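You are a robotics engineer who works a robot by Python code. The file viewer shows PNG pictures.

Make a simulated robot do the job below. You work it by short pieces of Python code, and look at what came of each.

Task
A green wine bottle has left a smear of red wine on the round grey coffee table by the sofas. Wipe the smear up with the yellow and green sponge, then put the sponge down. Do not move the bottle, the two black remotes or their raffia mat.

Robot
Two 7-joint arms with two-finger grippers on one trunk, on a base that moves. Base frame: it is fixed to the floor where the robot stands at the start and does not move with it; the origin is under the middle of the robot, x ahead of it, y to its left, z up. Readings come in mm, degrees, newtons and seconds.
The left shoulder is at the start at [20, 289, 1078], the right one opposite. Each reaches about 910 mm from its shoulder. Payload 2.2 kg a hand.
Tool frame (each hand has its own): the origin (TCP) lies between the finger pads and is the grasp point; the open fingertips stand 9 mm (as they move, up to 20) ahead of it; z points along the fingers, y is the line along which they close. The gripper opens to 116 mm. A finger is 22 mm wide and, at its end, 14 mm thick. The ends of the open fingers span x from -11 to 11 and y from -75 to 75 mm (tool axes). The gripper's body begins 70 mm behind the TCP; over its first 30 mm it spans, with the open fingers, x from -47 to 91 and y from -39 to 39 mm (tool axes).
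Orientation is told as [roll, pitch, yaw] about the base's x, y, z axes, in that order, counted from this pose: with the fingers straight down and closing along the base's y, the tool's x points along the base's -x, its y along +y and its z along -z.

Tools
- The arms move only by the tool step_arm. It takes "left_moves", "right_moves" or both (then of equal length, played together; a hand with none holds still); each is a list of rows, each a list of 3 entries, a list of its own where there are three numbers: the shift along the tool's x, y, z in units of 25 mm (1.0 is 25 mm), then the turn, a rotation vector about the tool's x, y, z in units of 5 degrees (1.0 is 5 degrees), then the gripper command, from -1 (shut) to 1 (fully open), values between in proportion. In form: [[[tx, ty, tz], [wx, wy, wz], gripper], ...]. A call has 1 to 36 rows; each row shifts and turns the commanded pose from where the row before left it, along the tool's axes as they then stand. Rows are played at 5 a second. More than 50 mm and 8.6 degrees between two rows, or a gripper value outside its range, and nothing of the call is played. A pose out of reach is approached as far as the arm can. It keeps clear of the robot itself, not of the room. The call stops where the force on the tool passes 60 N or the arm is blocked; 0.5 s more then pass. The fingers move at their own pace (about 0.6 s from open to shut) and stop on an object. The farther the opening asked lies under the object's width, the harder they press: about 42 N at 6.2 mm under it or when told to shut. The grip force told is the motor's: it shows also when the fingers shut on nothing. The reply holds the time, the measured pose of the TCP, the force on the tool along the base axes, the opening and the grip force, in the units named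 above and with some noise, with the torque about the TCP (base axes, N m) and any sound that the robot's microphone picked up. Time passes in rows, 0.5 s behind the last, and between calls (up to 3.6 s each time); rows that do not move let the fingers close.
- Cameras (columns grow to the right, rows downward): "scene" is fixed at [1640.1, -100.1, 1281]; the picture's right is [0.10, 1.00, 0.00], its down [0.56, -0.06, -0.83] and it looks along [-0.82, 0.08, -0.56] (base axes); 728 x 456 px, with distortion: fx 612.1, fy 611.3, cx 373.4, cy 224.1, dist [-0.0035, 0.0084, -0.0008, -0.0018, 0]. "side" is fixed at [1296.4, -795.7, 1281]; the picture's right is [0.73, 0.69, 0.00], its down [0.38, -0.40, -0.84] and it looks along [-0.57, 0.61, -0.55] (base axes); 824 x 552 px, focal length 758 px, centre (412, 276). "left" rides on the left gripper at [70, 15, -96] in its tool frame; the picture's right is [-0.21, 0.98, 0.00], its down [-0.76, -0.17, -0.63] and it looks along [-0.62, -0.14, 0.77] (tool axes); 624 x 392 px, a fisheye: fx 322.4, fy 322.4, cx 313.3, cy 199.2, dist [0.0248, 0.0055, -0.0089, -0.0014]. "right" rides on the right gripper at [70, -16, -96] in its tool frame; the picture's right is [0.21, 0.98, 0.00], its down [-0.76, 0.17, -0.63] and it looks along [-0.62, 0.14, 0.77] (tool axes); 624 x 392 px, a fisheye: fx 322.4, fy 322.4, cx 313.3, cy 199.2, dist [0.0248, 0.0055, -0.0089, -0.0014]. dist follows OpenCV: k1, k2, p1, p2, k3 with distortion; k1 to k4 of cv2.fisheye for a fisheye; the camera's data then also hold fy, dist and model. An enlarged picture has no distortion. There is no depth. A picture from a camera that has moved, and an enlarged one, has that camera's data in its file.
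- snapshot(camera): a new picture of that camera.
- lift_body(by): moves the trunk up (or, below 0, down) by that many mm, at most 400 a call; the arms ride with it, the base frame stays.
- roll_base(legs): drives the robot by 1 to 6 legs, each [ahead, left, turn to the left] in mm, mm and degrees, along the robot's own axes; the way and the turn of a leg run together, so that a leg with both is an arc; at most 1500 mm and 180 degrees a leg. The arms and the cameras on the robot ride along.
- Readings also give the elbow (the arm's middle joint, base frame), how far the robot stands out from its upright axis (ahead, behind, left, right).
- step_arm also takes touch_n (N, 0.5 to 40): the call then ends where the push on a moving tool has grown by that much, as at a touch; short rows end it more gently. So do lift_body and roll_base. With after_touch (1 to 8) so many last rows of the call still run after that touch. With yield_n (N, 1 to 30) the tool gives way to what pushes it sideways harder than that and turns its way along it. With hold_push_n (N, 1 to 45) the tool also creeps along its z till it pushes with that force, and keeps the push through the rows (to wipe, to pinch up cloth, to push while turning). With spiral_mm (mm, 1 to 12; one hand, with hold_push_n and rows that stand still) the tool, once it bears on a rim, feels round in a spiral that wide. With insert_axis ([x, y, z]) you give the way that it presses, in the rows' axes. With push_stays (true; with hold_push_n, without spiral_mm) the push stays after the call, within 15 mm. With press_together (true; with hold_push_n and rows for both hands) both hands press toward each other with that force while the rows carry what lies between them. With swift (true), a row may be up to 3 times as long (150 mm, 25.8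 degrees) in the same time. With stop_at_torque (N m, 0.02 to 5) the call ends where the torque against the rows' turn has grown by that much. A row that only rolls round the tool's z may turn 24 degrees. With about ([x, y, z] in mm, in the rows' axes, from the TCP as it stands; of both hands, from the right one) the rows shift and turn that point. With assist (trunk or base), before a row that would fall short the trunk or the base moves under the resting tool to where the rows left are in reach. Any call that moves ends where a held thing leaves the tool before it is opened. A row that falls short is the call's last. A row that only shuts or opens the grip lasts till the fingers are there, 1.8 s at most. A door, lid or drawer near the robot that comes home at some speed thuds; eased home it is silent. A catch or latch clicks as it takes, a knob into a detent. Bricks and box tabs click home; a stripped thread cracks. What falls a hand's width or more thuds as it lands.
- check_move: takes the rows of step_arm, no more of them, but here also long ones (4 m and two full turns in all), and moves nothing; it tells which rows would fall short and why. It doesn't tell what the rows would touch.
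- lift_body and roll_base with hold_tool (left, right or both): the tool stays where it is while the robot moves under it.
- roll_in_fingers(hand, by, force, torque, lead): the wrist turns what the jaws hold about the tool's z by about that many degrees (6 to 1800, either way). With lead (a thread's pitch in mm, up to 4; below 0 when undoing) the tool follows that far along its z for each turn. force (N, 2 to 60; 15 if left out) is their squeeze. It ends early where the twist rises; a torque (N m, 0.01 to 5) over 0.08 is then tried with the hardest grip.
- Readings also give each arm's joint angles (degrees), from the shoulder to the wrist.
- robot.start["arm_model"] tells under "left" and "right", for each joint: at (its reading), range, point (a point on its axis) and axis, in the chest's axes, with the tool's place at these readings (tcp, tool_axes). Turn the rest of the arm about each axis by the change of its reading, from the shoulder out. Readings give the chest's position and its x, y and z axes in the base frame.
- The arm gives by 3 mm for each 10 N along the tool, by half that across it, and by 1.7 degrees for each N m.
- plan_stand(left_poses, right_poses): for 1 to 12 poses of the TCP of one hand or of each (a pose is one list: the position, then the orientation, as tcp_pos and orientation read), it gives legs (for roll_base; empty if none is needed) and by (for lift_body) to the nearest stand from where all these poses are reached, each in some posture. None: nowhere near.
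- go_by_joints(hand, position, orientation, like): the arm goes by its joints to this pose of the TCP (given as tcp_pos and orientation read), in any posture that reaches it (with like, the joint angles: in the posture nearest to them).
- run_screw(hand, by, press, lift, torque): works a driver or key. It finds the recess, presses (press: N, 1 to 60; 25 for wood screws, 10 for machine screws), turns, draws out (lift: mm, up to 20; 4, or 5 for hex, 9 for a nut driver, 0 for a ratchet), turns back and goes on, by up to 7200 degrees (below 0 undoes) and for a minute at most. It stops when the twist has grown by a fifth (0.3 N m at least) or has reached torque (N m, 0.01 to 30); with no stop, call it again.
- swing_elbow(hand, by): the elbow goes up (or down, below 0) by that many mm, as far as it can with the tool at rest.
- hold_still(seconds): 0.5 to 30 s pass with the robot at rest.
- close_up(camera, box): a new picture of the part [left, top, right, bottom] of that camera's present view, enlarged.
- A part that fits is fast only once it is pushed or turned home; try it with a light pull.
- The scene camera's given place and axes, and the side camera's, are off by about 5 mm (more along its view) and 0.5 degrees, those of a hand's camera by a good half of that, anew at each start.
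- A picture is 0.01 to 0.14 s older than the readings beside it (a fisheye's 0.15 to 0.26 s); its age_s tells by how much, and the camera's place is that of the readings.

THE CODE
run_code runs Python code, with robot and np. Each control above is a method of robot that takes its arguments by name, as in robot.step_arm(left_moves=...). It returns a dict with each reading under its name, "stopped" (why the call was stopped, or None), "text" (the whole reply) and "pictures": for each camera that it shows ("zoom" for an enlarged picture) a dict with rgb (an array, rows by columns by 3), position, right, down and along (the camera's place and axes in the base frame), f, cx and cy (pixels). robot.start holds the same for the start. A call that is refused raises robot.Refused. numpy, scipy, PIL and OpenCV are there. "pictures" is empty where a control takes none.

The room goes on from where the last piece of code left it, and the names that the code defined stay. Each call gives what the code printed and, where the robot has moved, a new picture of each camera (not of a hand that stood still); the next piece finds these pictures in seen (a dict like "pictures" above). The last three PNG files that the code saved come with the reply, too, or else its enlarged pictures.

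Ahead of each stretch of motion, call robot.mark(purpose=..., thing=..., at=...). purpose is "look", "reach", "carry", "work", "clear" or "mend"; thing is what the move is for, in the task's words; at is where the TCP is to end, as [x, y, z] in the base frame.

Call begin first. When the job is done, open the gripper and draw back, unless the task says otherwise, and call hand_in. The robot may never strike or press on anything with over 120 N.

Request:
begin()

```text
The code runs in /workdir/runs/start0.
time: 0.0
left_tcp_pos: [488.1, 141.3, 805.5]
left_orientation: [0.1, 0.1, 0.0]
left_force: [0.3, 0.0, 0.6]
left_wrist_torque: [0.01, -0.02, 0.01]
left_gripper_width: 114.5
left_gripper_force: 0.0
left_joint angles: [130.5, -5.7, 18.4, 101.7, -20.5, -30.8, 34.2]
left_elbow: [315.0, 242.4, 1289.5]
right_tcp_pos: [419.9, -218.2, 791.6]
right_orientation: [0.0, 0.2, 0.0]
right_force: [0.3, 0.7, -0.2]
right_wrist_torque: [-0.02, -0.03, 0.0]
right_gripper_width: 114.3
right_gripper_force: 0.1
right_joint angles: [136.1, -7.0, 7.3, 119.2, -0.3, -16.3, 10.4]
right_elbow: [293.3, -240.6, 1314.1]
trunk travel left (down, up): [-221.0, 269.0]
robot x, y, heading: [-4.2, -0.5, 0.0]
stands out: [548.0, 275.0, 351.0, 353.0]
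chest position: [5.1, -0.4, 1076.3]
chest axes: [[1.0, 0.0, -0.0043], [0.0, 1.0, 0.0002], [0.0043, -0.0002, 1.0]]
at 0 s; pictures: scene, right, left, side
```

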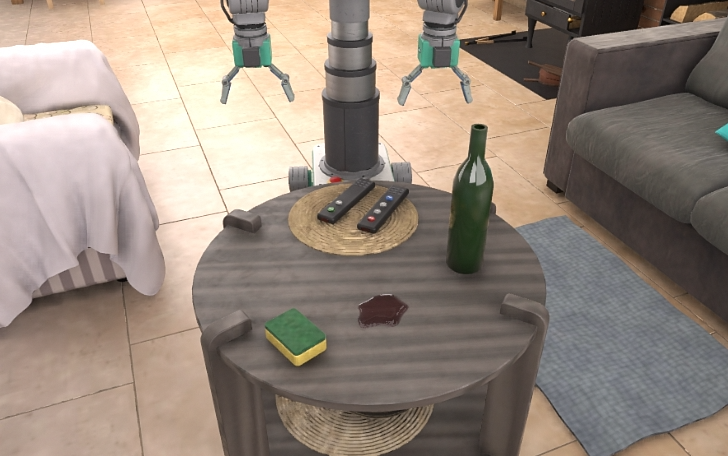

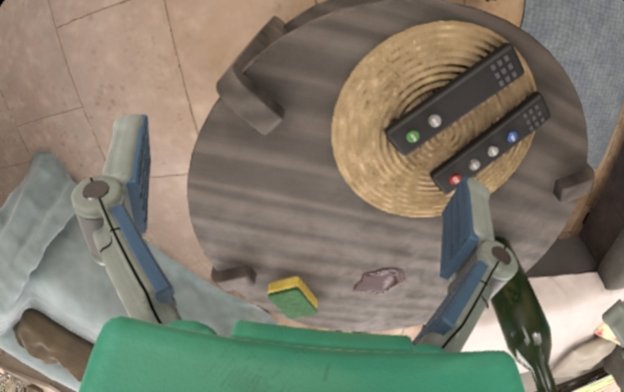

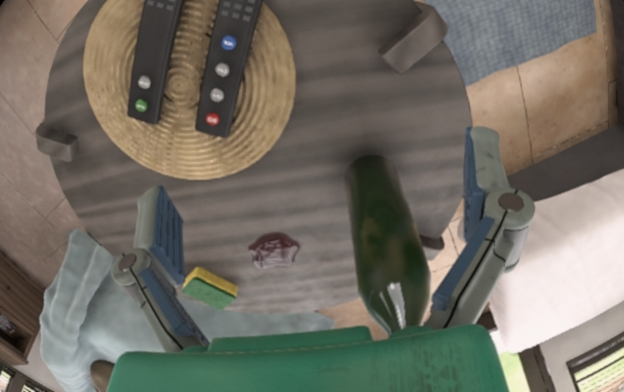

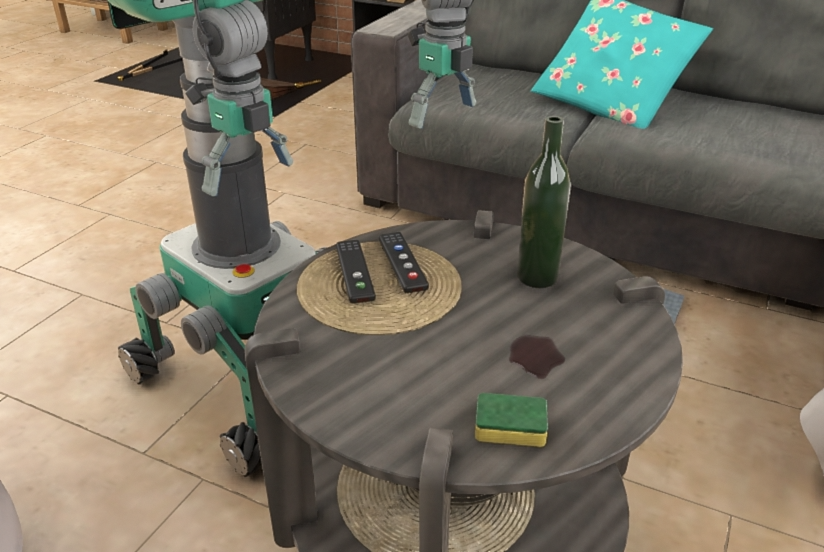

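```python
from PIL import Image
import cv2
print(robot.start.keys())
P=robot.start['pictures']
for k,v in P.items():
    print(k,{a:(b if a!='rgb' else b.shape) for a,b in v.items()})
z1=robot.close_up(camera='scene',box=[245,275,425,385])
z2=robot.close_up(camera='side',box=[445,320,605,460])
for z in (z1,z2):
    print({a:(b if a!='rgb' else b.shape) for a,b in z['pictures']['zoom'].items()})
Image.fromarray(z1['pictures']['zoom']['rgb']).save('z1.png')
Image.fromarray(z2['pictures']['zoom']['rgb']).save('z2.png')
print(robot.start['arm_model'])
```

```text
dict_keys(['stopped', 'text', 'time', 'left_tcp_pos', 'left_orientation', 'left_force', 'left_wrist_torque', 'left_gripper_width', 'left_gripper_force', 'left_joint angles', 'left_elbow', 'right_tcp_pos', 'right_orientation', 'right_force', 'right_wrist_torque', 'right_gripper_width', 'right_gripper_force', 'right_joint angles', 'right_elbow', 'trunk travel left (down, up)', 'robot x, y, heading', 'stands out', 'chest position', 'chest axes', 'pictures', 'arm_model'])
scene {'position': array([1640.1, -100.1, 1281. ]), 'right': array([0.099 , 0.9951, 0.    ]), 'down': array([ 0.5581, -0.0555, -0.8279]), 'along': array([-0.8239,  0.082 , -0.5608]), 'f': 612.1, 'cx': 373.4, 'cy': 224.1, 'fy': 611.3, 'dist': array([-0.0035,  0.0084, -0.0008, -0.0018,  0.    ]), 'model': 'radial', 'age_s': 0.034, 'rgb': (456, 728, 3)}
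right {'position': array([ 349.2, -233.9,  888.2]), 'right': array([-0.2136,  0.977 ,  0.0012]), 'down': array([0.7573, 0.1648, 0.6319]), 'along': array([ 0.6171,  0.136 , -0.775 ]), 'f': 322.4, 'cx': 313.3, 'cy': 199.2, 'fy': 322.4, 'dist': array([ 0.0248,  0.0055, -0.0089, -0.0014]), 'model': 'fisheye', 'age_s': 0.176, 'rgb': (392, 624, 3)}
left {'position': array([417.3, 155.4, 900.4]), 'right': array([0.2152, 0.9765, 0.0015]), 'down': array([ 0.7561, -0.1676,  0.6327]), 'along': array([ 0.6181, -0.135 , -0.7744]), 'f': 322.4, 'cx': 313.3, 'cy': 199.2, 'fy': 322.4, 'dist': array([ 0.0248,  0.0055, -0.0089, -0.0014]), 'model': 'fisheye', 'age_s': 0.207, 'rgb': (392, 624, 3)}
side {'position': array([1296.4, -795.7, 1281. ]), 'right': array([0.7268, 0.6869, 0.    ]), 'down': array([ 0.3774, -0.3993, -0.8355]), 'along': array([-0.5739,  0.6072, -0.5495]), 'f': 758.3, 'cx': 412.0, 'cy': 276.0, 'age_s': 0.03, 'rgb': (552, 824, 3)}
{'position': array([1640.1, -100.1, 1281. ]), 'right': array([0.099 , 0.9951, 0.    ]), 'down': array([ 0.5581, -0.0555, -0.8279]), 'along': array([-0.8239,  0.082 , -0.5608]), 'f': 2475.9, 'cx': 518.7, 'cy': -202.7, 'age_s': 0.034, 'rgb': (453, 728, 3)}
{'position': array([1296.4, -795.7, 1281. ]), 'right': array([0.7268, 0.6869, 0.    ]), 'down': array([ 0.3774, -0.3993, -0.8355]), 'along': array([-0.5739,  0.6072, -0.5495]), 'f': 2989.9, 'cx': -33.5, 'cy': -173.5, 'age_s': 0.03, 'rgb': (552, 824, 3)}
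{'left': {'at': [130.47, -5.75, 18.42, 101.69, -20.55, -30.78, 34.19], 'range': [[-66.0, 170.0], [-23.0, 147.0], [-147.0, 147.0], [2.0, 144.0], [-164.0, 164.0], [-115.0, 115.0], [-172.0, 172.0]], 'point': [[15.4, 215.9, 1.1], [15.4, 288.8, 1.0], [97.7, 277.9, 71.9], [308.5, 242.6, 214.1], [381.6, 206.6, 137.3], [479.8, 140.8, -58.2], [480.2, 140.8, -113.2]], 'axis': [[0.0, -1.0, 0.0002], [-0.6523, 0.0002, 0.758], [-0.7542, 0.1, -0.649], [0.2781, 0.944, -0.1777], [-0.4298, 0.2877, 0.8559], [-0.5619, -0.8272, -0.0041], [-0.0075, 0.0002, 1.0]], 'slides': [False, False, False, False, False, False, False], 'tcp': [481.3, 140.8, -265.8], 'tool_axes': [[-1.0, -0.0001, -0.0075], [-0.0001, 1.0, -0.0002], [0.0075, -0.0002, -1.0]]}, 'right': {'at': [136.09, -6.96, 7.26, 119.22, -0.34, -16.26, 10.35], 'range': [[-66.0, 170.0], [-23.0, 147.0], [-147.0, 147.0], [2.0, 144.0], [-164.0, 164.0], [-115.0, 115.0], [-172.0, 172.0]], 'point': [[15.4, -215.4, 1.1], [15.4, -288.3, 1.2], [90.2, -275.1, 79.6], [286.9, -240.3, 240.8], [346.8, -229.7, 146.8], [411.4, -218.2, -72.1], [411.8, -218.2, -127.1]], 'axis': [[0.0, -1.0, 0.0002], [0.7234, -0.0002, -0.6904], [0.6853, 0.1213, 0.7181], [-0.1744, 0.9847, 0.0001], [0.2826, 0.0502, -0.9579], [0.1799, -0.9837, 0.0016], [0.0076, -0.0002, -1.0]], 'slides': [False, False, False, False, False, False, False], 'tcp': [413.0, -218.2, -279.7], 'tool_axes': [[-1.0, -0.0002, -0.0076], [-0.0002, 1.0, -0.0002], [0.0076, -0.0002, -1.0]]}}
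at 0 s; pictures: z1.png, z2.png
```

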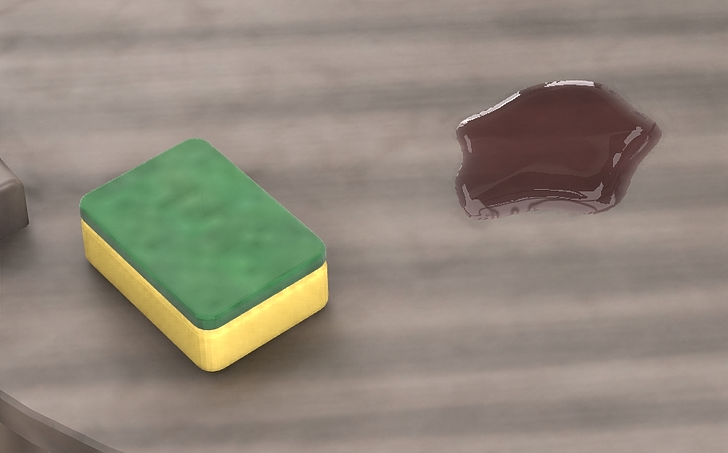

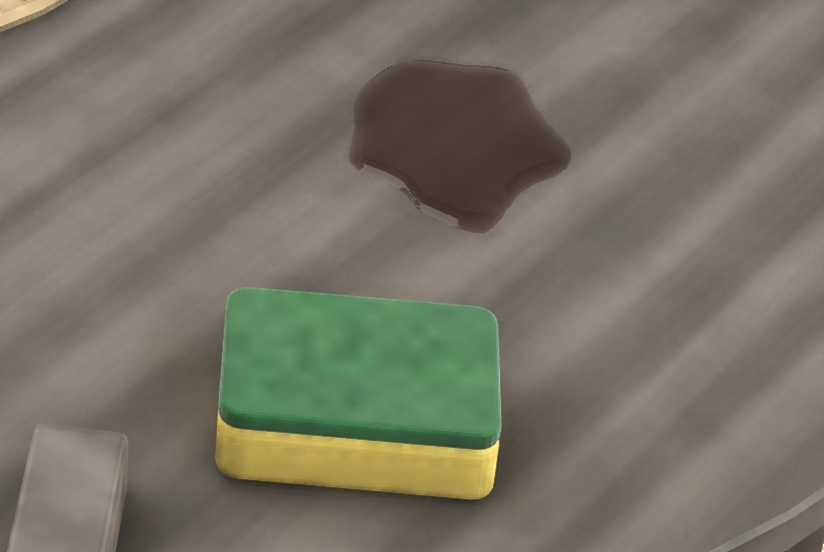

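```python
def ray(c,u,v):
    K=np.array([[c['f'],0,c['cx']],[0,c.get('fy',c['f']),c['cy']],[0,0,1.]])
    p=np.array([[[u,v]]],float)
    if c.get('model')=='fisheye':
        n=cv2.fisheye.undistortPoints(p,K,np.array(c['dist'],float))[0,0]
    elif 'dist' in c:
        n=cv2.undistortPoints(p,K,np.array(c['dist'],float))[0,0]
    else: n=np.array([(u-c['cx'])/c['f'],(v-c['cy'])/c['f']])
    d=n[0]*np.array(c['right'])+n[1]*np.array(c['down'])+np.array(c['along'])
    return np.array(c['position'],float),d/np.linalg.norm(d)
def tri(*rs):
    A=np.zeros((3,3));b=np.zeros(3)
    for o,d in rs:
        M=np.eye(3)-np.outer(d,d);A+=M;b+=M@o
    p=np.linalg.solve(A,b)
    return p,[float(np.linalg.norm(np.cross(p-o,d)).round(1)) for o,d in rs]
def onz(c,u,v,z):
    o,d=ray(c,u,v);return o+d*(z-o[2])/d[2]
def proj(c,p):
    p=np.atleast_2d(p)-c['position']
    q=np.stack([p@c['right'],p@c['down'],p@c['along']],1)
    K=np.array([[c['f'],0,c['cx']],[0,c.get('fy',c['f']),c['cy']],[0,0,1.]])
    if c.get('model')=='fisheye':
        return cv2.fisheye.projectPoints(q[None].astype(float),np.zeros(3),np.zeros(3),K,np.array(c['dist'],float))[0][0]
    return cv2.projectPoints(q.astype(float),np.zeros(3),np.zeros(3),K,np.array(c.get('dist',np.zeros(5)),float))[0][:,0]
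np.set_printoptions(precision=1,suppress=True)
c1=z1['pictures']['zoom'];c2=z2['pictures']['zoom']
for n,a,b in [('A',(195,135),(230,286)),('B',(76,203),(218,414)),('C',(208,326),(499,438)),('D',(332,250),(499,307)),
  ('Cb',(210,375),(492,501)),('s1',(457,131),(350,160)),('s2',(470,218),(485,233)),('s3',(612,208),(571,155))]:
    print(n,*tri(ray(c1,*a),ray(c2,*b)))
S=P['scene'];D=P['side']
for n,a,b in [('bottle top',(479,127),(555,120)),('red',(371,218),(412,275)),('green',(331,209),(360,285))]:
    print(n,*tri(ray(S,*a),ray(D,*b)))
```

```text
A [ 823.3 -158.2  563.5] [4.6, 4.6]
B [ 858.6 -207.7  561. ] [4.3, 4.3]
C [ 933.9 -152.2  560.9] [4.6, 4.6]
D [ 898.5 -101.8  563.1] [4.8, 4.8]
Cb [ 935.  -153.4  533.7] [4.1, 4.1]
s1 [791.5 -42.2 530.1] [6.8, 6.8]
s2 [853.8 -41.9 532.6] [4.6, 4.6]
s3 [850.7  20.6 530.4] [5.2, 5.2]
bottle top [684.1 180.6 826.9] [3.9, 3.9]
red [540.9   4.9 554.1] [4.3, 4.3]
green [498.9 -79.6 555.4] [4.0, 4.0]
at 0 s; pictures: none, as the robot has not moved
```

```python
z3=robot.close_up(camera='right',box=[250,240,420,340])
z4=robot.close_up(camera='left',box=[165,215,320,320])
c3=z3['pictures']['zoom'];c4=z4['pictures']['zoom']
for c in (c3,c4): print({a:(b if a!='rgb' else b.shape) for a,b in c.items()})
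Image.fromarray(c3['rgb']).save('z3.png');Image.fromarray(c4['rgb']).save('z4.png')
```

```text
{'position': array([ 349.2, -233.9,  888.2]), 'right': array([-0.2,  1. ,  0. ]), 'down': array([0.8, 0.2, 0.6]), 'along': array([ 0.6,  0.1, -0.8]), 'f': 1082.7, 'cx': 228.6, 'cy': -18.1, 'age_s': 0.176, 'rgb': (624, 624, 3)}
{'position': array([417.3, 155.4, 900.4]), 'right': array([0.2, 1. , 0. ]), 'down': array([ 0.8, -0.2,  0.6]), 'along': array([ 0.6, -0.1, -0.8]), 'f': 1158.1, 'cx': 598.5, 'cy': 39.7, 'age_s': 0.207, 'rgb': (624, 624, 3)}
at 0 s; pictures: z3.png, z4.png
```

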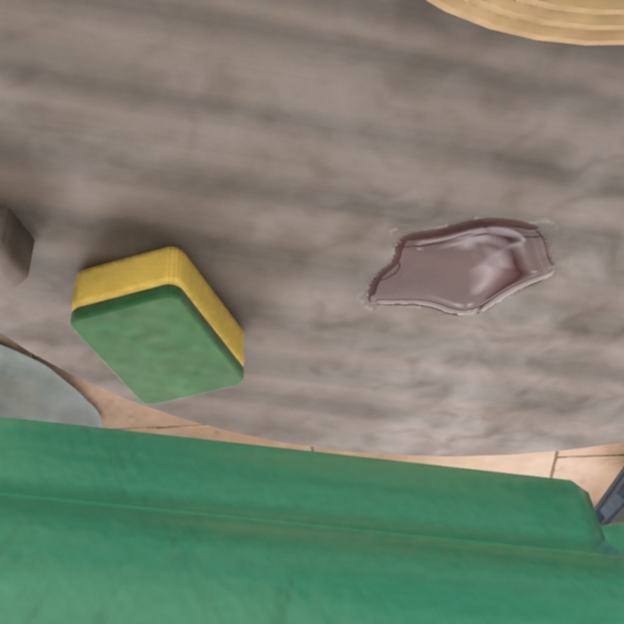

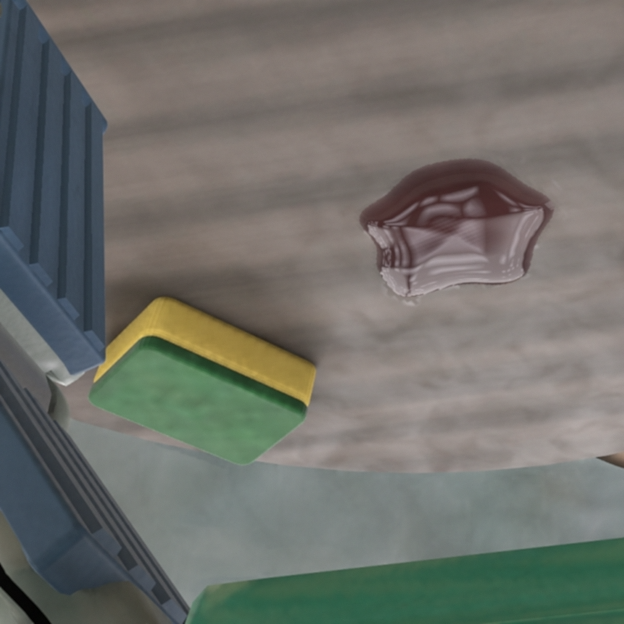

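```python
from scipy.optimize import least_squares
from scipy.spatial.transform import Rotation as Rot
R_=P['right'];L_=P['left']
obs={
'A':[(0,c1,195,135),(1,c2,230,286),(2,c3,177,292),(3,c4,148,341)],
'B':[(0,c1,76,203),(1,c2,218,414),(2,c3,67,321),(3,c4,86,401)],
'C':[(0,c1,208,326),(1,c2,499,438),(2,c3,146,407),(3,c4,245,467)],
'D':[(0,c1,332,250),(1,c2,499,307),(2,c3,247,379),(3,c4,309,414)],
's1':[(0,c1,457,131),(1,c2,350,160),(3,c4,361,217)],
's2':[(0,c1,470,218),(1,c2,485,233),(2,c3,370,303),(3,c4,405,299)],
's3':[(0,c1,612,208),(1,c2,571,155),(2,c3,472,313),(3,c4,526,277)],
's4':[(0,c1,661,131),(3,c4,553,205),(2,c3,554,270)],
'btop':[(0,S,479,127),(1,D,555,120)],
'red':[(0,S,371,218),(1,D,412,275),(2,R_,456,180),(3,L_,213,119)],
'green':[(0,S,331,209),(1,D,360,285),(2,R_,413,137),(3,L_,141,106)],
'blue':[(0,S,388.5,198),(1,D,398,247),(2,R_,513,138),(3,L_,229,43)],
}
names=list(obs)
rays={n:[(i,)+ray(c,u,v) for i,c,u,v in obs[n]] for n in names}
x0=np.concatenate([np.zeros(24)]+[tri(*[r[1:] for r in rays[n]])[0] for n in names])
def res(x):
    r=[]
    for i in range(4):
        s=(4,0.4) if i<2 else (2,0.25)
        r+=list(x[6*i:6*i+3]/s[0])+list(x[6*i+3:6*i+6]/s[1])
    for k,n in enumerate(names):
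        p=x[24+3*k:27+3*k]
        for i,o,d in rays[n]:
            d2=Rot.from_rotvec(np.radians(x[6*i+3:6*i+6])).apply(d)
            r+=list(np.cross(p-o-x[6*i:6*i+3],d2)/(2 if n[0]=='s' else 1.0))
    return np.array(r)
sol=least_squares(res,x0);X=sol.x
print(sol.cost);print(np.round(X[:24].reshape(4,6),2))
PT={n:X[24+3*k:27+3*k] for k,n in enumerate(names)}
for n in names: print(n,PT[n])
def corr(c,i):
    c=dict(c);Rr=Rot.from_rotvec(np.radians(X[6*i+3:6*i+6]))
    c['position']=c['position']+X[6*i:6*i+3]
    for k in('right','down','along'): c[k]=Rr.apply(c[k])
    return c
cen=np.mean([PT[k] for k in 'ABCD'],0);la=(PT['D']-PT['A']+PT['C']-PT['B'])/2;sa=(PT['A']-PT['B']+PT['D']-PT['C'])/2
print(cen,np.linalg.norm(la),np.degrees(np.arctan2(la[1],la[0])),np.linalg.norm(sa),np.degrees(np.arctan2(sa[1],sa[0])))
def ortho(c,z,x0=340,x1=1080,y0=-420,y1=380,s=1.0):
    xs=np.arange(x1,x0,-1/s);ys=np.arange(y1,y0,-1/s)
    G=np.stack(np.meshgrid(xs,ys,indexing='ij'),-1).reshape(-1,2)
    uv=proj(c,np.c_[G,np.full(len(G),z)]).reshape(len(xs),len(ys),2).astype(np.float32)
    return cv2.remap(c['rgb'],uv[...,0],uv[...,1],cv2.INTER_LINEAR)
def grid(im,x0=340,x1=1080,y0=-420,y1=380,s=1.0,st=100):
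    im=im.copy()
    for x in range(int(np.ceil(x0/st))*st,x1,st):
        r=int((x1-x)*s);cv2.line(im,(0,r),(im.shape[1],r),(0,255,255),1);cv2.putText(im,str(x),(2,r-2),0,0.4,(255,255,0),1)
    for y in range(int(np.ceil(y0/st))*st,y1,st):
        r=int((y1-y)*s);cv2.line(im,(r,0),(r,im.shape[0]),(0,255,255),1);cv2.putText(im,str(y),(r+2,12),0,0.4,(255,255,0),1)
    return im
zt=np.mean([PT[k][2] for k in ('s1','s2','s3','s4')]);print(zt)
Image.fromarray(grid(ortho(corr(S,0),zt))).save('o1.png');Image.fromarray(grid(ortho(corr(D,1),zt))).save('o2.png')
```

```text
15.969773271031237
[[-1.1 -0.4 -0.9  0.1  0.3 -0.1]
 [ 0.6 -2.5 -0.4 -0.2  0.2 -0.3]
 [ 2.   0.7 -0.2 -0.  -0.4  0.2]
 [-1.9  0.   0.5 -0.1  0.1 -0. ]]
A [ 820.2 -156.5  562.3]
B [ 857.6 -207.8  562.7]
C [ 933.1 -153.1  562.8]
D [ 895.3 -101.8  561.8]
s1 [790.3 -41.9 531.2]
s2 [851.5 -40.9 532. ]
s3 [849.7  21.2 530.6]
s4 [801.5  49.  530.8]
btop [687.3 180.2 829.6]
red [542.3   5.2 558.1]
green [498.4 -78.9 558.3]
blue [461.   54.3 558.3]
[ 876.6 -154.8  562.4] 93.05409698484584 35.99410909606676 63.59281183181399 126.1903179087125
531.1660272382477
at 0 s; pictures: o1.png, o2.png
```

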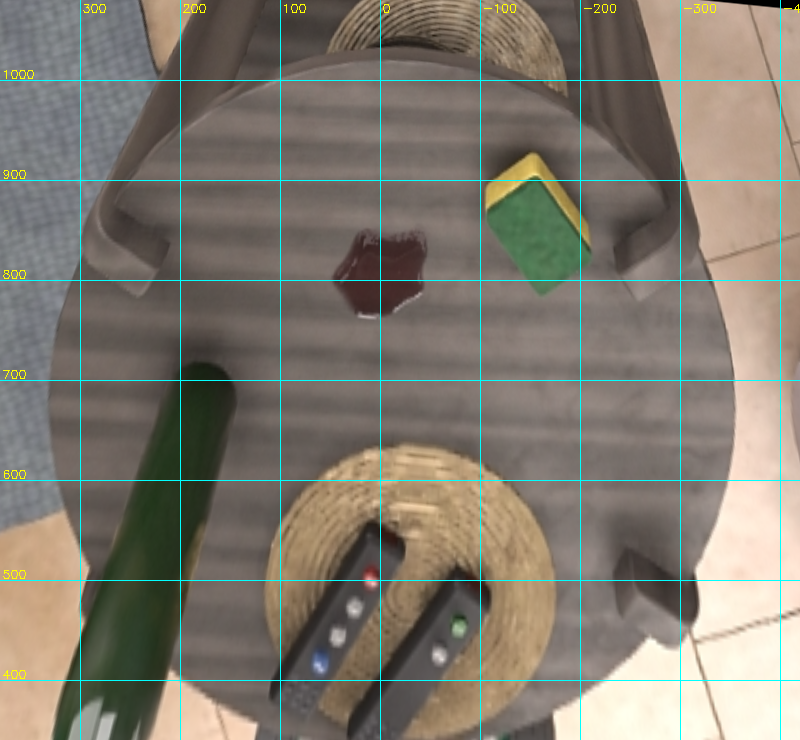

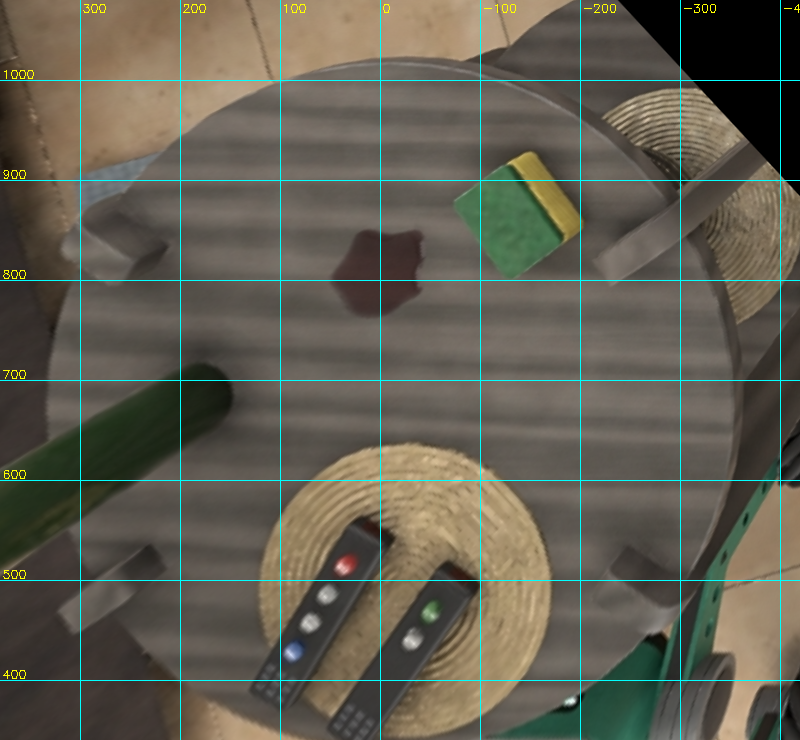

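```python
for poses in ([[877,-155,548,0,0,36],[807,2,548,0,0,36]],[[877,-155,548,0,0,36],[877,-155,620,0,0,36],[850,60,548,0,0,36],[760,-60,548,0,0,36]],[[877,-155,548,0,-30,36],[807,2,548,0,-30,36]]):
    try:
        r=robot.plan_stand(right_poses=poses);print(r if r is None else r.get('text',r))
    except Exception as e: print(e)
kw=dict(x0=-600,x1=1400,y0=-1200,y1=1000,s=0.45)
Image.fromarray(grid(ortho(corr(S,0),0,**kw),st=200,**kw)).save('o1.png');Image.fromarray(grid(ortho(corr(D,1),0,**kw),st=200,**kw)).save('o2.png')
Image.fromarray(grid(ortho(corr(R_,2),0,**kw),st=200,**kw)).save('o3.png')
```

```text
legs: [[75.0, 75.0, 0.0], [0.0, 0.0, 60.0]]
by: -200.0
legs: [[75.0, 75.0, 0.0], [0.0, 0.0, 60.0]]
by: -200.0
legs: [[0.0, 0.0, 60.0]]
by: -200.0
at 0 s; pictures: scene, side, o1.png, o2.png, o3.png
```

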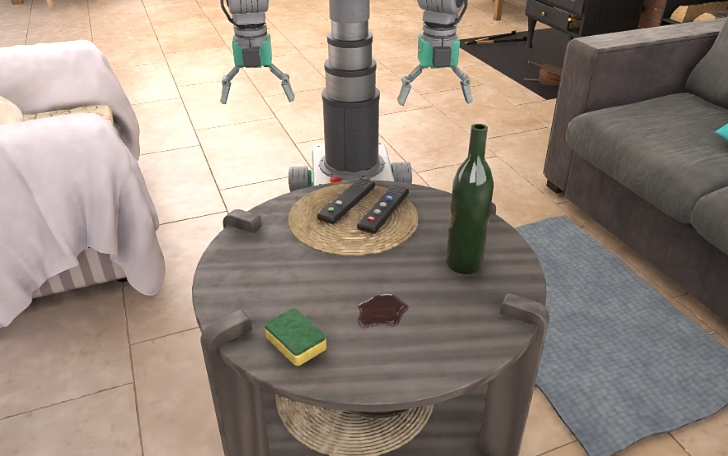

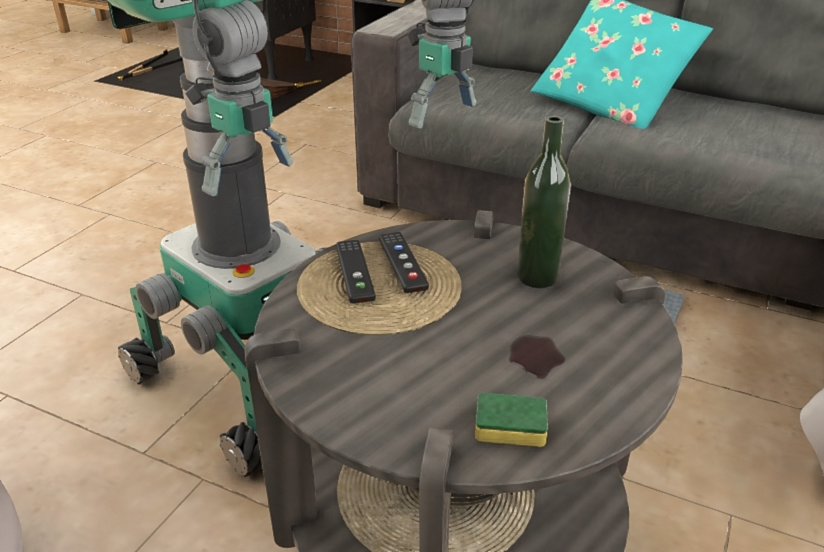

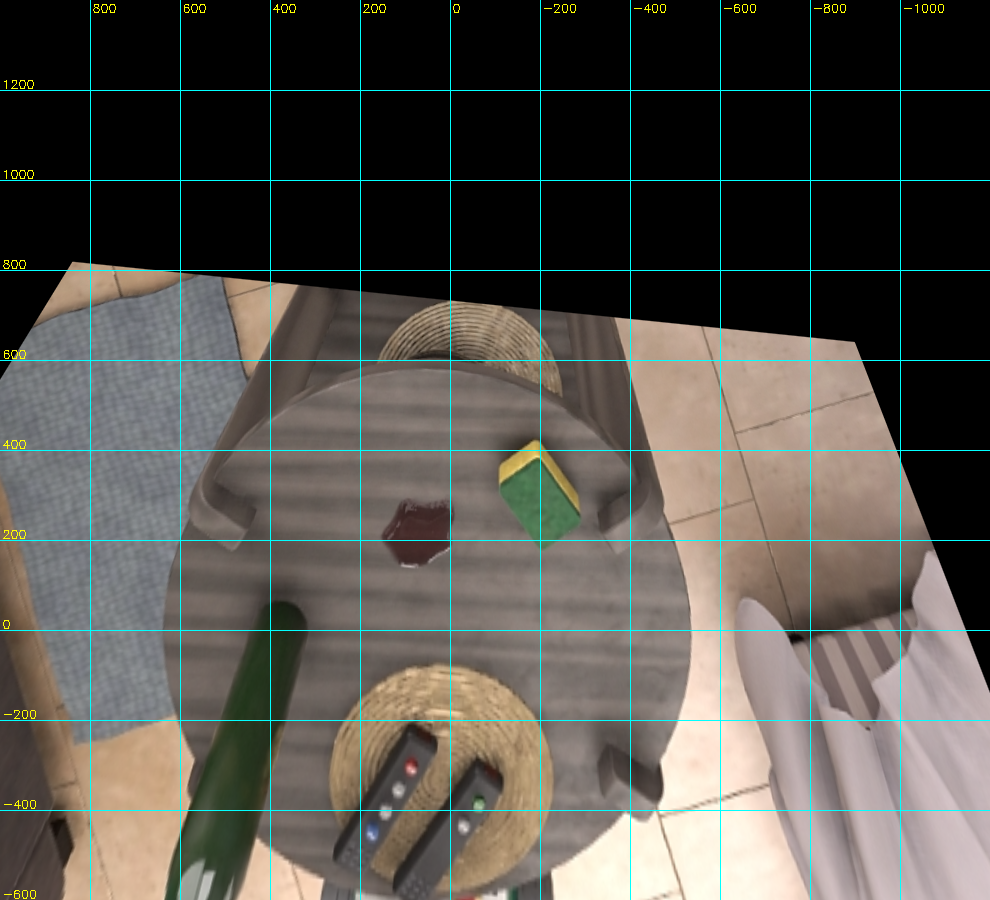

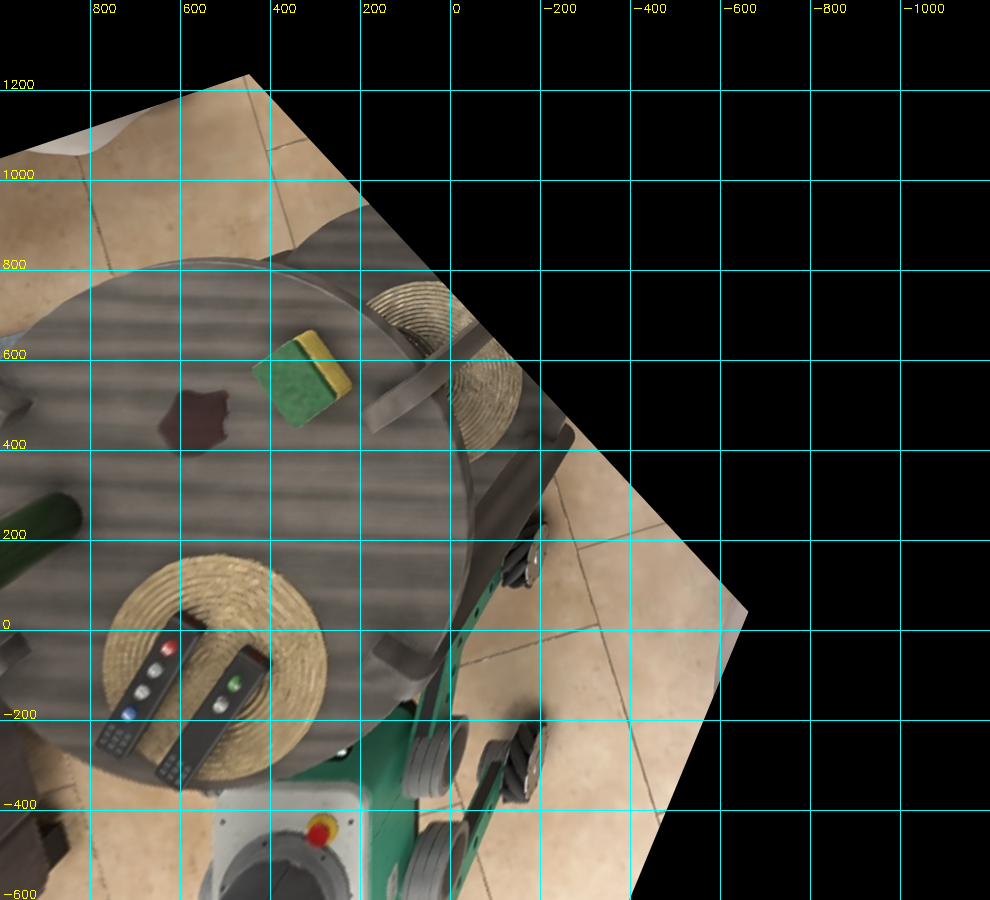

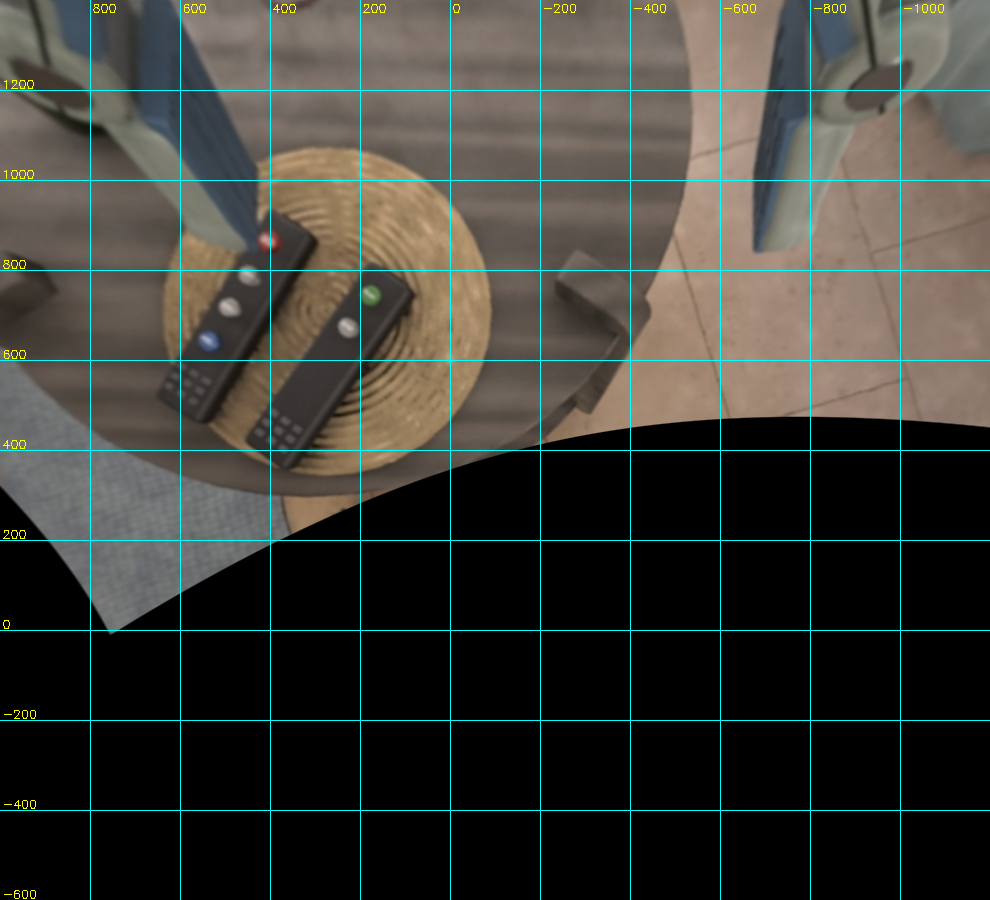

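```python
za=robot.close_up(camera='side',box=[0,220,480,552])['pictures']['zoom']
zb=robot.close_up(camera='scene',box=[0,20,440,340])['pictures']['zoom']
Image.fromarray(za['rgb']).save('z1.png');Image.fromarray(zb['rgb']).save('z2.png')
Sc,Dc=corr(S,0),corr(D,1)
im=cv2.resize(D['rgb'],None,fx=1.5,fy=1.5)
t=np.linspace(0,2*np.pi,200)
for z,col in ((530,(255,0,0)),(200,(0,255,0)),(150,(0,0,255)),(100,(255,255,0))):
    for u,v in proj(Dc,np.c_[680+343*np.cos(t),-12+343*np.sin(t),np.full(200,z)]):
        cv2.circle(im,(int(u*1.5),int(v*1.5)),1,col,-1)
Image.fromarray(im).save('o1.png')
```

```text
at 0 s; pictures: z1.png, z2.png, o1.png
```

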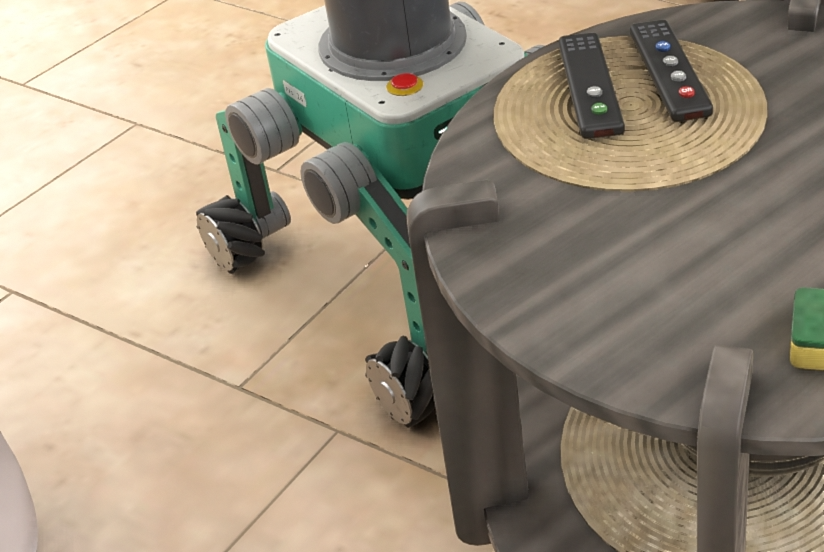

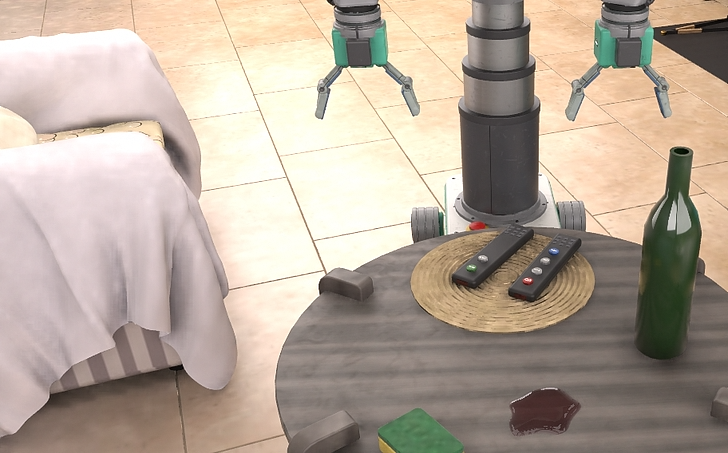

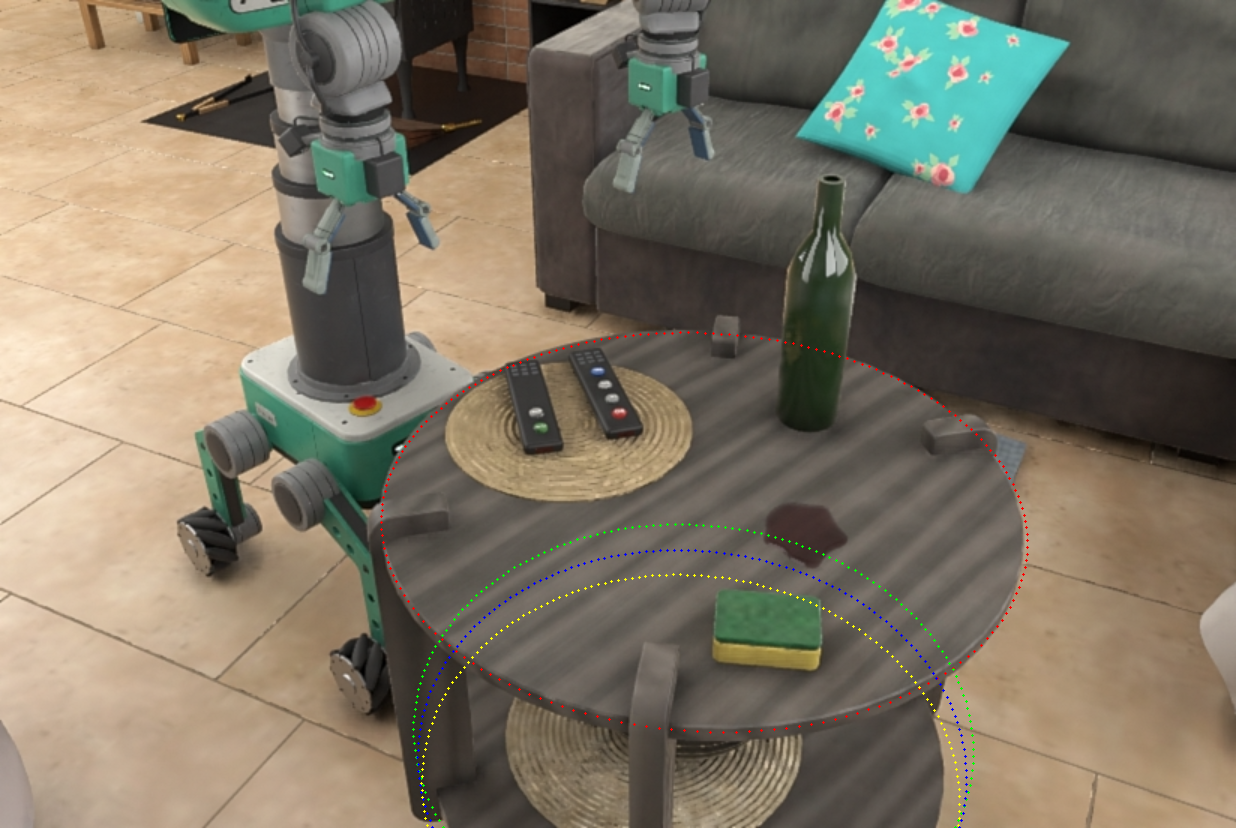

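```python
zac=corr(za,1);zbc=corr(zb,0)
print('hubs',onz(zac,215,240,50),onz(zac,388,391,50),'leg foot',onz(zac,458,540,0),onz(zac,488,546,0))
print('cloth',tri(ray(zac,36,530),ray(zbc,232,375)), onz(zbc,236,360,0),onz(zbc,236,360,100),onz(zbc,180,370,0),onz(zbc,200,190,0),onz(zbc,200,190,150))
def arc(p0,leg,n=40):
    x,y,h=p0;out=[]
    for i in range(n):
        hm=np.radians(h+leg[2]/n/2)
        x+=(leg[0]*np.cos(hm)-leg[1]*np.sin(hm))/n;y+=(leg[0]*np.sin(hm)+leg[1]*np.cos(hm))/n;h+=leg[2]/n
        out.append((x,y,h))
    return out
fp=np.array([[sx*a,sy*b] for sx in(1,-1) for sy in (1,-1) for a,b in((275,215),(275,130),(165,215),(0,200))])
def rot2(h):h=np.radians(h);return np.array([[np.cos(h),-np.sin(h)],[np.sin(h),np.cos(h)]])
for piv,th in (((100,-90),80),((100,-90),75),((90,-90),80),((110,-90),80),((120,-100),80)):
    t=np.radians(th);leg=[piv[1]*t,-piv[0]*t,th]
    pa=arc((-4.2,-0.5,0),leg)
    pts=np.concatenate([fp@rot2(h).T+[x,y] for x,y,h in pa])
    x,y,h=pa[-1];sh=rot2(h)@[24,-289]+[x,y]
    print(np.round(leg),np.round(pa[-1]),'table',np.linalg.norm(pts-[680,-12],axis=1).min().round(),'leg',np.linalg.norm(pts-[450,-290],axis=1).min().round(),'miny',pts[:,1].min().round(),'sh',sh,np.linalg.norm(sh-[877,-155]).round(),np.linalg.norm(sh-[865,50]).round())
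AM=robot.start['arm_model']['right']
def fk(q):
    R=np.eye(3);t=np.zeros(3);pts=[]
    for i in range(7):
        p=np.array(AM['point'][i]);Ri=Rot.from_rotvec(np.array(AM['axis'][i])*np.radians(q[i]-AM['at'][i])).as_matrix()
        pts.append(R@p+t)
        t=t+R@(p-Ri@p);R=R@Ri
    return R@np.array(AM['tcp'])+t,R@np.array(AM['tool_axes']).T,pts
R0=np.diag([-1.,1,-1])
def Rof(o): return Rot.from_euler('xyz',o,degrees=True).as_matrix()@R0
def ik(p,o,base,cz,q0):
    Rb=Rot.from_euler('z',base[2],degrees=True).as_matrix();c=np.array([base[0],base[1],cz])+Rb@[9,0,0]
    pc=Rb.T@(np.array(p)-c);Rc=Rb.T@Rof(o)
    rg=np.array(AM['range'])
    def f(q):
        a,B,_=fk(q);return np.r_[a-pc,300*Rot.from_matrix(B@Rc.T).as_rotvec(),0.02*(q-q0)]
    s=least_squares(f,np.clip(q0,rg[:,0]+4,rg[:,1]-4),bounds=(rg[:,0]+3,rg[:,1]-3))
    return s.x,np.linalg.norm(s.fun[:6]),Rb@fk(s.x)[2][3]+c
q=np.array(AM['at']);pa=arc((-4.2,-0.5,0),[-126,-140,80],8)
for p,o,b,cz in [([640,-190,780],[0,0,18],(-4,0,0),1076)]+[([640,-190,780],[0,0,18],b,1076) for b in pa]+[(p,[0,0,36],pa[-1],936) for p in([760,-170,630],[877,-155,610],[877,-155,548],[807,0,548],[865,50,548],[750,-40,548])]:
    q,e,el=ik(p,o,b,cz,q);print(p,q,round(e,1),el)
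```

```text
hubs [-230.3 -213.1   50. ] [ 214.7 -217.2   50. ] leg foot [ 430.8 -279.3    0. ] [ 463.9 -260.2    0. ]
cloth (array([  65.1, -621. ,   28. ]), [4.7, 4.7]) [ -33.4 -633.3    0. ] [  97.2 -591.7  100. ] [  -8.3 -756.4    0. ] [-938.  -906.1    0. ] [-636.1 -811.7  150. ]
[-126. -140.   80.] [ -10. -173.   80.] table 374.0 leg 191.0 miny -486.0 sh [ 278.6 -199.9] 600.0 637.0
[-118. -131.   75.] [ -17. -164.   75.] table 374.0 leg 191.0 miny -486.0 sh [ 268.3 -215.4] 612.0 653.0
[-126. -126.   80.] [ -18. -164.   80.] table 376.0 leg 192.0 miny -476.0 sh [ 270.3 -190.1] 608.0 641.0
[-126. -154.   80.] [  -2. -183.   80.] table 373.0 leg 191.0 miny -495.0 sh [ 286.8 -209.8] 593.0 634.0
[-140. -168.   80.] [  -4. -201.   80.] table 378.0 leg 191.0 miny -512.0 sh [ 285.3 -227.9] 596.0 643.0
[640, -190, 780] [111.1  -6.1   7.3  61.5  -6.  -49.9  -5.8] 0.0 [ 368.3 -245.5 1180. ]
[640, -190, 780] [115.9   1.4   3.   72.7  -4.9 -43.6  -4.4] 0.0 [ 392.3 -247.2 1209.5]
[640, -190, 780] [120.6   8.8  -2.3  83.   -4.  -37.6  -3.6] 0.0 [ 417.  -245.3 1234.8]
[640, -190, 780] [125.6  15.9  -9.   92.4  -3.4 -31.9  -3.2] 0.0 [ 442.1 -240.4 1256.3]
[640, -190, 780] [131.1  22.8 -17.1 101.1  -3.1 -26.5  -3.5] 0.0 [ 467.2 -233.1 1274.3]
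[640, -190, 780] [137.7  29.4 -27.1 109.   -2.9 -21.4  -4.5] 0.0 [ 492.  -224.1 1289. ]
[640, -190, 780] [145.8  35.4 -39.6 115.9  -2.8 -16.7  -6.4] 0.0 [ 515.7 -214.  1300.5]
[640, -190, 780] [156.1  40.4 -55.1 121.8  -2.8 -12.5  -9.4] 0.0 [ 537.4 -203.9 1308.8]
[640, -190, 780] [167.   43.1 -73.6 126.2   8.1  -9.3 -24.1] 0.0 [ 555.4 -185.4 1314.3]
[760, -170, 630] [162.2  51.5 -67.9 101.2  -0.2 -25.3 -32.2] 0.0 [ 588.7 -181.2 1128.2]
[877, -155, 610] [151.1  65.1 -55.8  69.   -4.3 -42.8 -29.1] 0.0 [ 627.2 -182.8 1042.8]
[877, -155, 548] [142.   72.9 -44.2  63.8 -10.3 -40.3 -25.8] 0.0 [ 639.  -192.1  992. ]
[807, 0, 548] [123.9  56.7 -25.9  74.9  -6.3 -33.2 -11.2] 0.0 [ 614.8  -85.3 1019.6]
[865, 50, 548] [103.3  56.2 -11.2  48.8  -0.2 -48.7 -12.9] 0.0 [613.8 -57.3 953.8]
[750, -40, 548] [132.2  53.  -36.6  92.3   1.1 -21.7 -18.2] 0.0 [ 604.4  -87.5 1056.3]
at 0 s; pictures: none, as the robot has not moved
```

```python
def rows_from(poses,grips):
    rows=[]
    for (p0,Ra),(p1,Rb),g in zip(poses[:-1],poses[1:],grips):
        rows.append([list(map(float,Ra.T@(p1-p0)/25)),list(map(float,np.degrees(Rot.from_matrix(Ra.T@Rb).as_rotvec())/5)),float(g)])
    return rows
def line(st,p,o,g0,g1=None,step=35,n=None):
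    p0=np.array(st['right_tcp_pos'],float);Ra=Rof(st['right_orientation']);p=np.array(p,float);Rb=Rof(o)
    w=Rot.from_matrix(Ra.T@Rb).as_rotvec()
    if n is None:n=int(max(2,np.ceil(1.3*np.linalg.norm(p-p0)/step),np.ceil(1.3*np.degrees(np.linalg.norm(w))/7)))
    t=np.linspace(0,1,n+1);s=0.4*t+0.6*(3*t**2-2*t**3)
    g1=g0 if g1 is None else g1
    return rows_from([(p0+(p-p0)*a,Ra@Rot.from_rotvec(w*a).as_matrix()) for a in s],[g0+(g1-g0)*a for a in t[1:]])
def show(r):
    print(r['text'])
st=robot.start
rows=line(st,[635,-189,770],[0,0,18],1)
print(robot.check_move(right_moves=rows)['text'])
robot.mark(purpose='reach',thing='yellow and green sponge',at=[877,-155,558])
st=robot.step_arm(right_moves=rows);show(st)
if st['stopped'] is None:
    st=robot.roll_base(legs=[[-126,-140,80]],hold_tool='right');show(st)
```

```text
every row is in reach
time: 3.0
left_tcp_pos: [488.2, 141.3, 805.6]
left_orientation: [0.1, 0.1, 0.0]
left_force: [-0.3, 0.2, -1.2]
left_wrist_torque: [0.03, -0.01, -0.01]
left_gripper_width: 114.5
left_gripper_force: 0.0
left_joint angles: [130.6, -5.8, 18.4, 101.8, -20.5, -30.8, 34.2]
left_elbow: [315.5, 242.0, 1289.0]
right_tcp_pos: [634.4, -189.6, 771.8]
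right_orientation: [-0.1, -0.2, 18.0]
right_force: [0.9, -0.7, 0.4]
right_wrist_torque: [-0.02, 0.0, -0.02]
right_gripper_width: 114.3
right_gripper_force: 0.1
right_joint angles: [112.6, -5.6, 8.4, 65.3, -7.8, -47.1, -4.2]
right_elbow: [365.1, -248.0, 1187.6]
right joints allow a turn about the tool's z of: [150.0, -190.0]
trunk travel left (down, up): [-221.0, 269.0]
robot x, y, heading: [-4.2, -0.5, 0.0]
stands out: [687.0, 275.0, 351.0, 351.0]
chest position: [5.7, -0.8, 1075.3]
chest axes: [[1.0, 0.0, -0.005], [0.0, 1.0, 0.0002], [0.005, -0.0002, 1.0]]
time: 14.4
left_tcp_pos: [-58.2, 332.2, 805.3]
left_orientation: [0.0, 0.2, 79.9]
left_force: [-0.5, 0.9, 0.7]
left_wrist_torque: [-0.01, 0.02, 0.0]
left_gripper_width: 114.5
left_gripper_force: 0.1
left_joint angles: [130.2, -5.4, 18.3, 101.4, -20.6, -30.9, 33.9]
left_elbow: [-189.2, 176.2, 1288.2]
right_tcp_pos: [634.5, -190.3, 773.1]
right_orientation: [0.1, -0.2, 18.1]
right_force: [0.5, 0.6, -0.4]
right_wrist_torque: [0.02, 0.02, -0.02]
right_gripper_width: 114.3
right_gripper_force: 0.1
right_joint angles: [169.4, 43.8, -73.5, 128.6, -6.3, -6.3, -10.2]
right_elbow: [560.5, -203.5, 1315.0]
trunk travel left (down, up): [-221.0, 269.0]
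robot x, y, heading: [-2.9, -172.7, 79.9]
stands out: [548.0, 313.0, 348.0, 682.0]
chest position: [-1.7, -172.0, 1076.5]
chest axes: [[0.1756, 0.9845, -0.0032], [-0.9845, 0.1756, 0.0031], [0.0036, 0.0026, 1.0]]
at 14 s; pictures: scene, right, left, side
```

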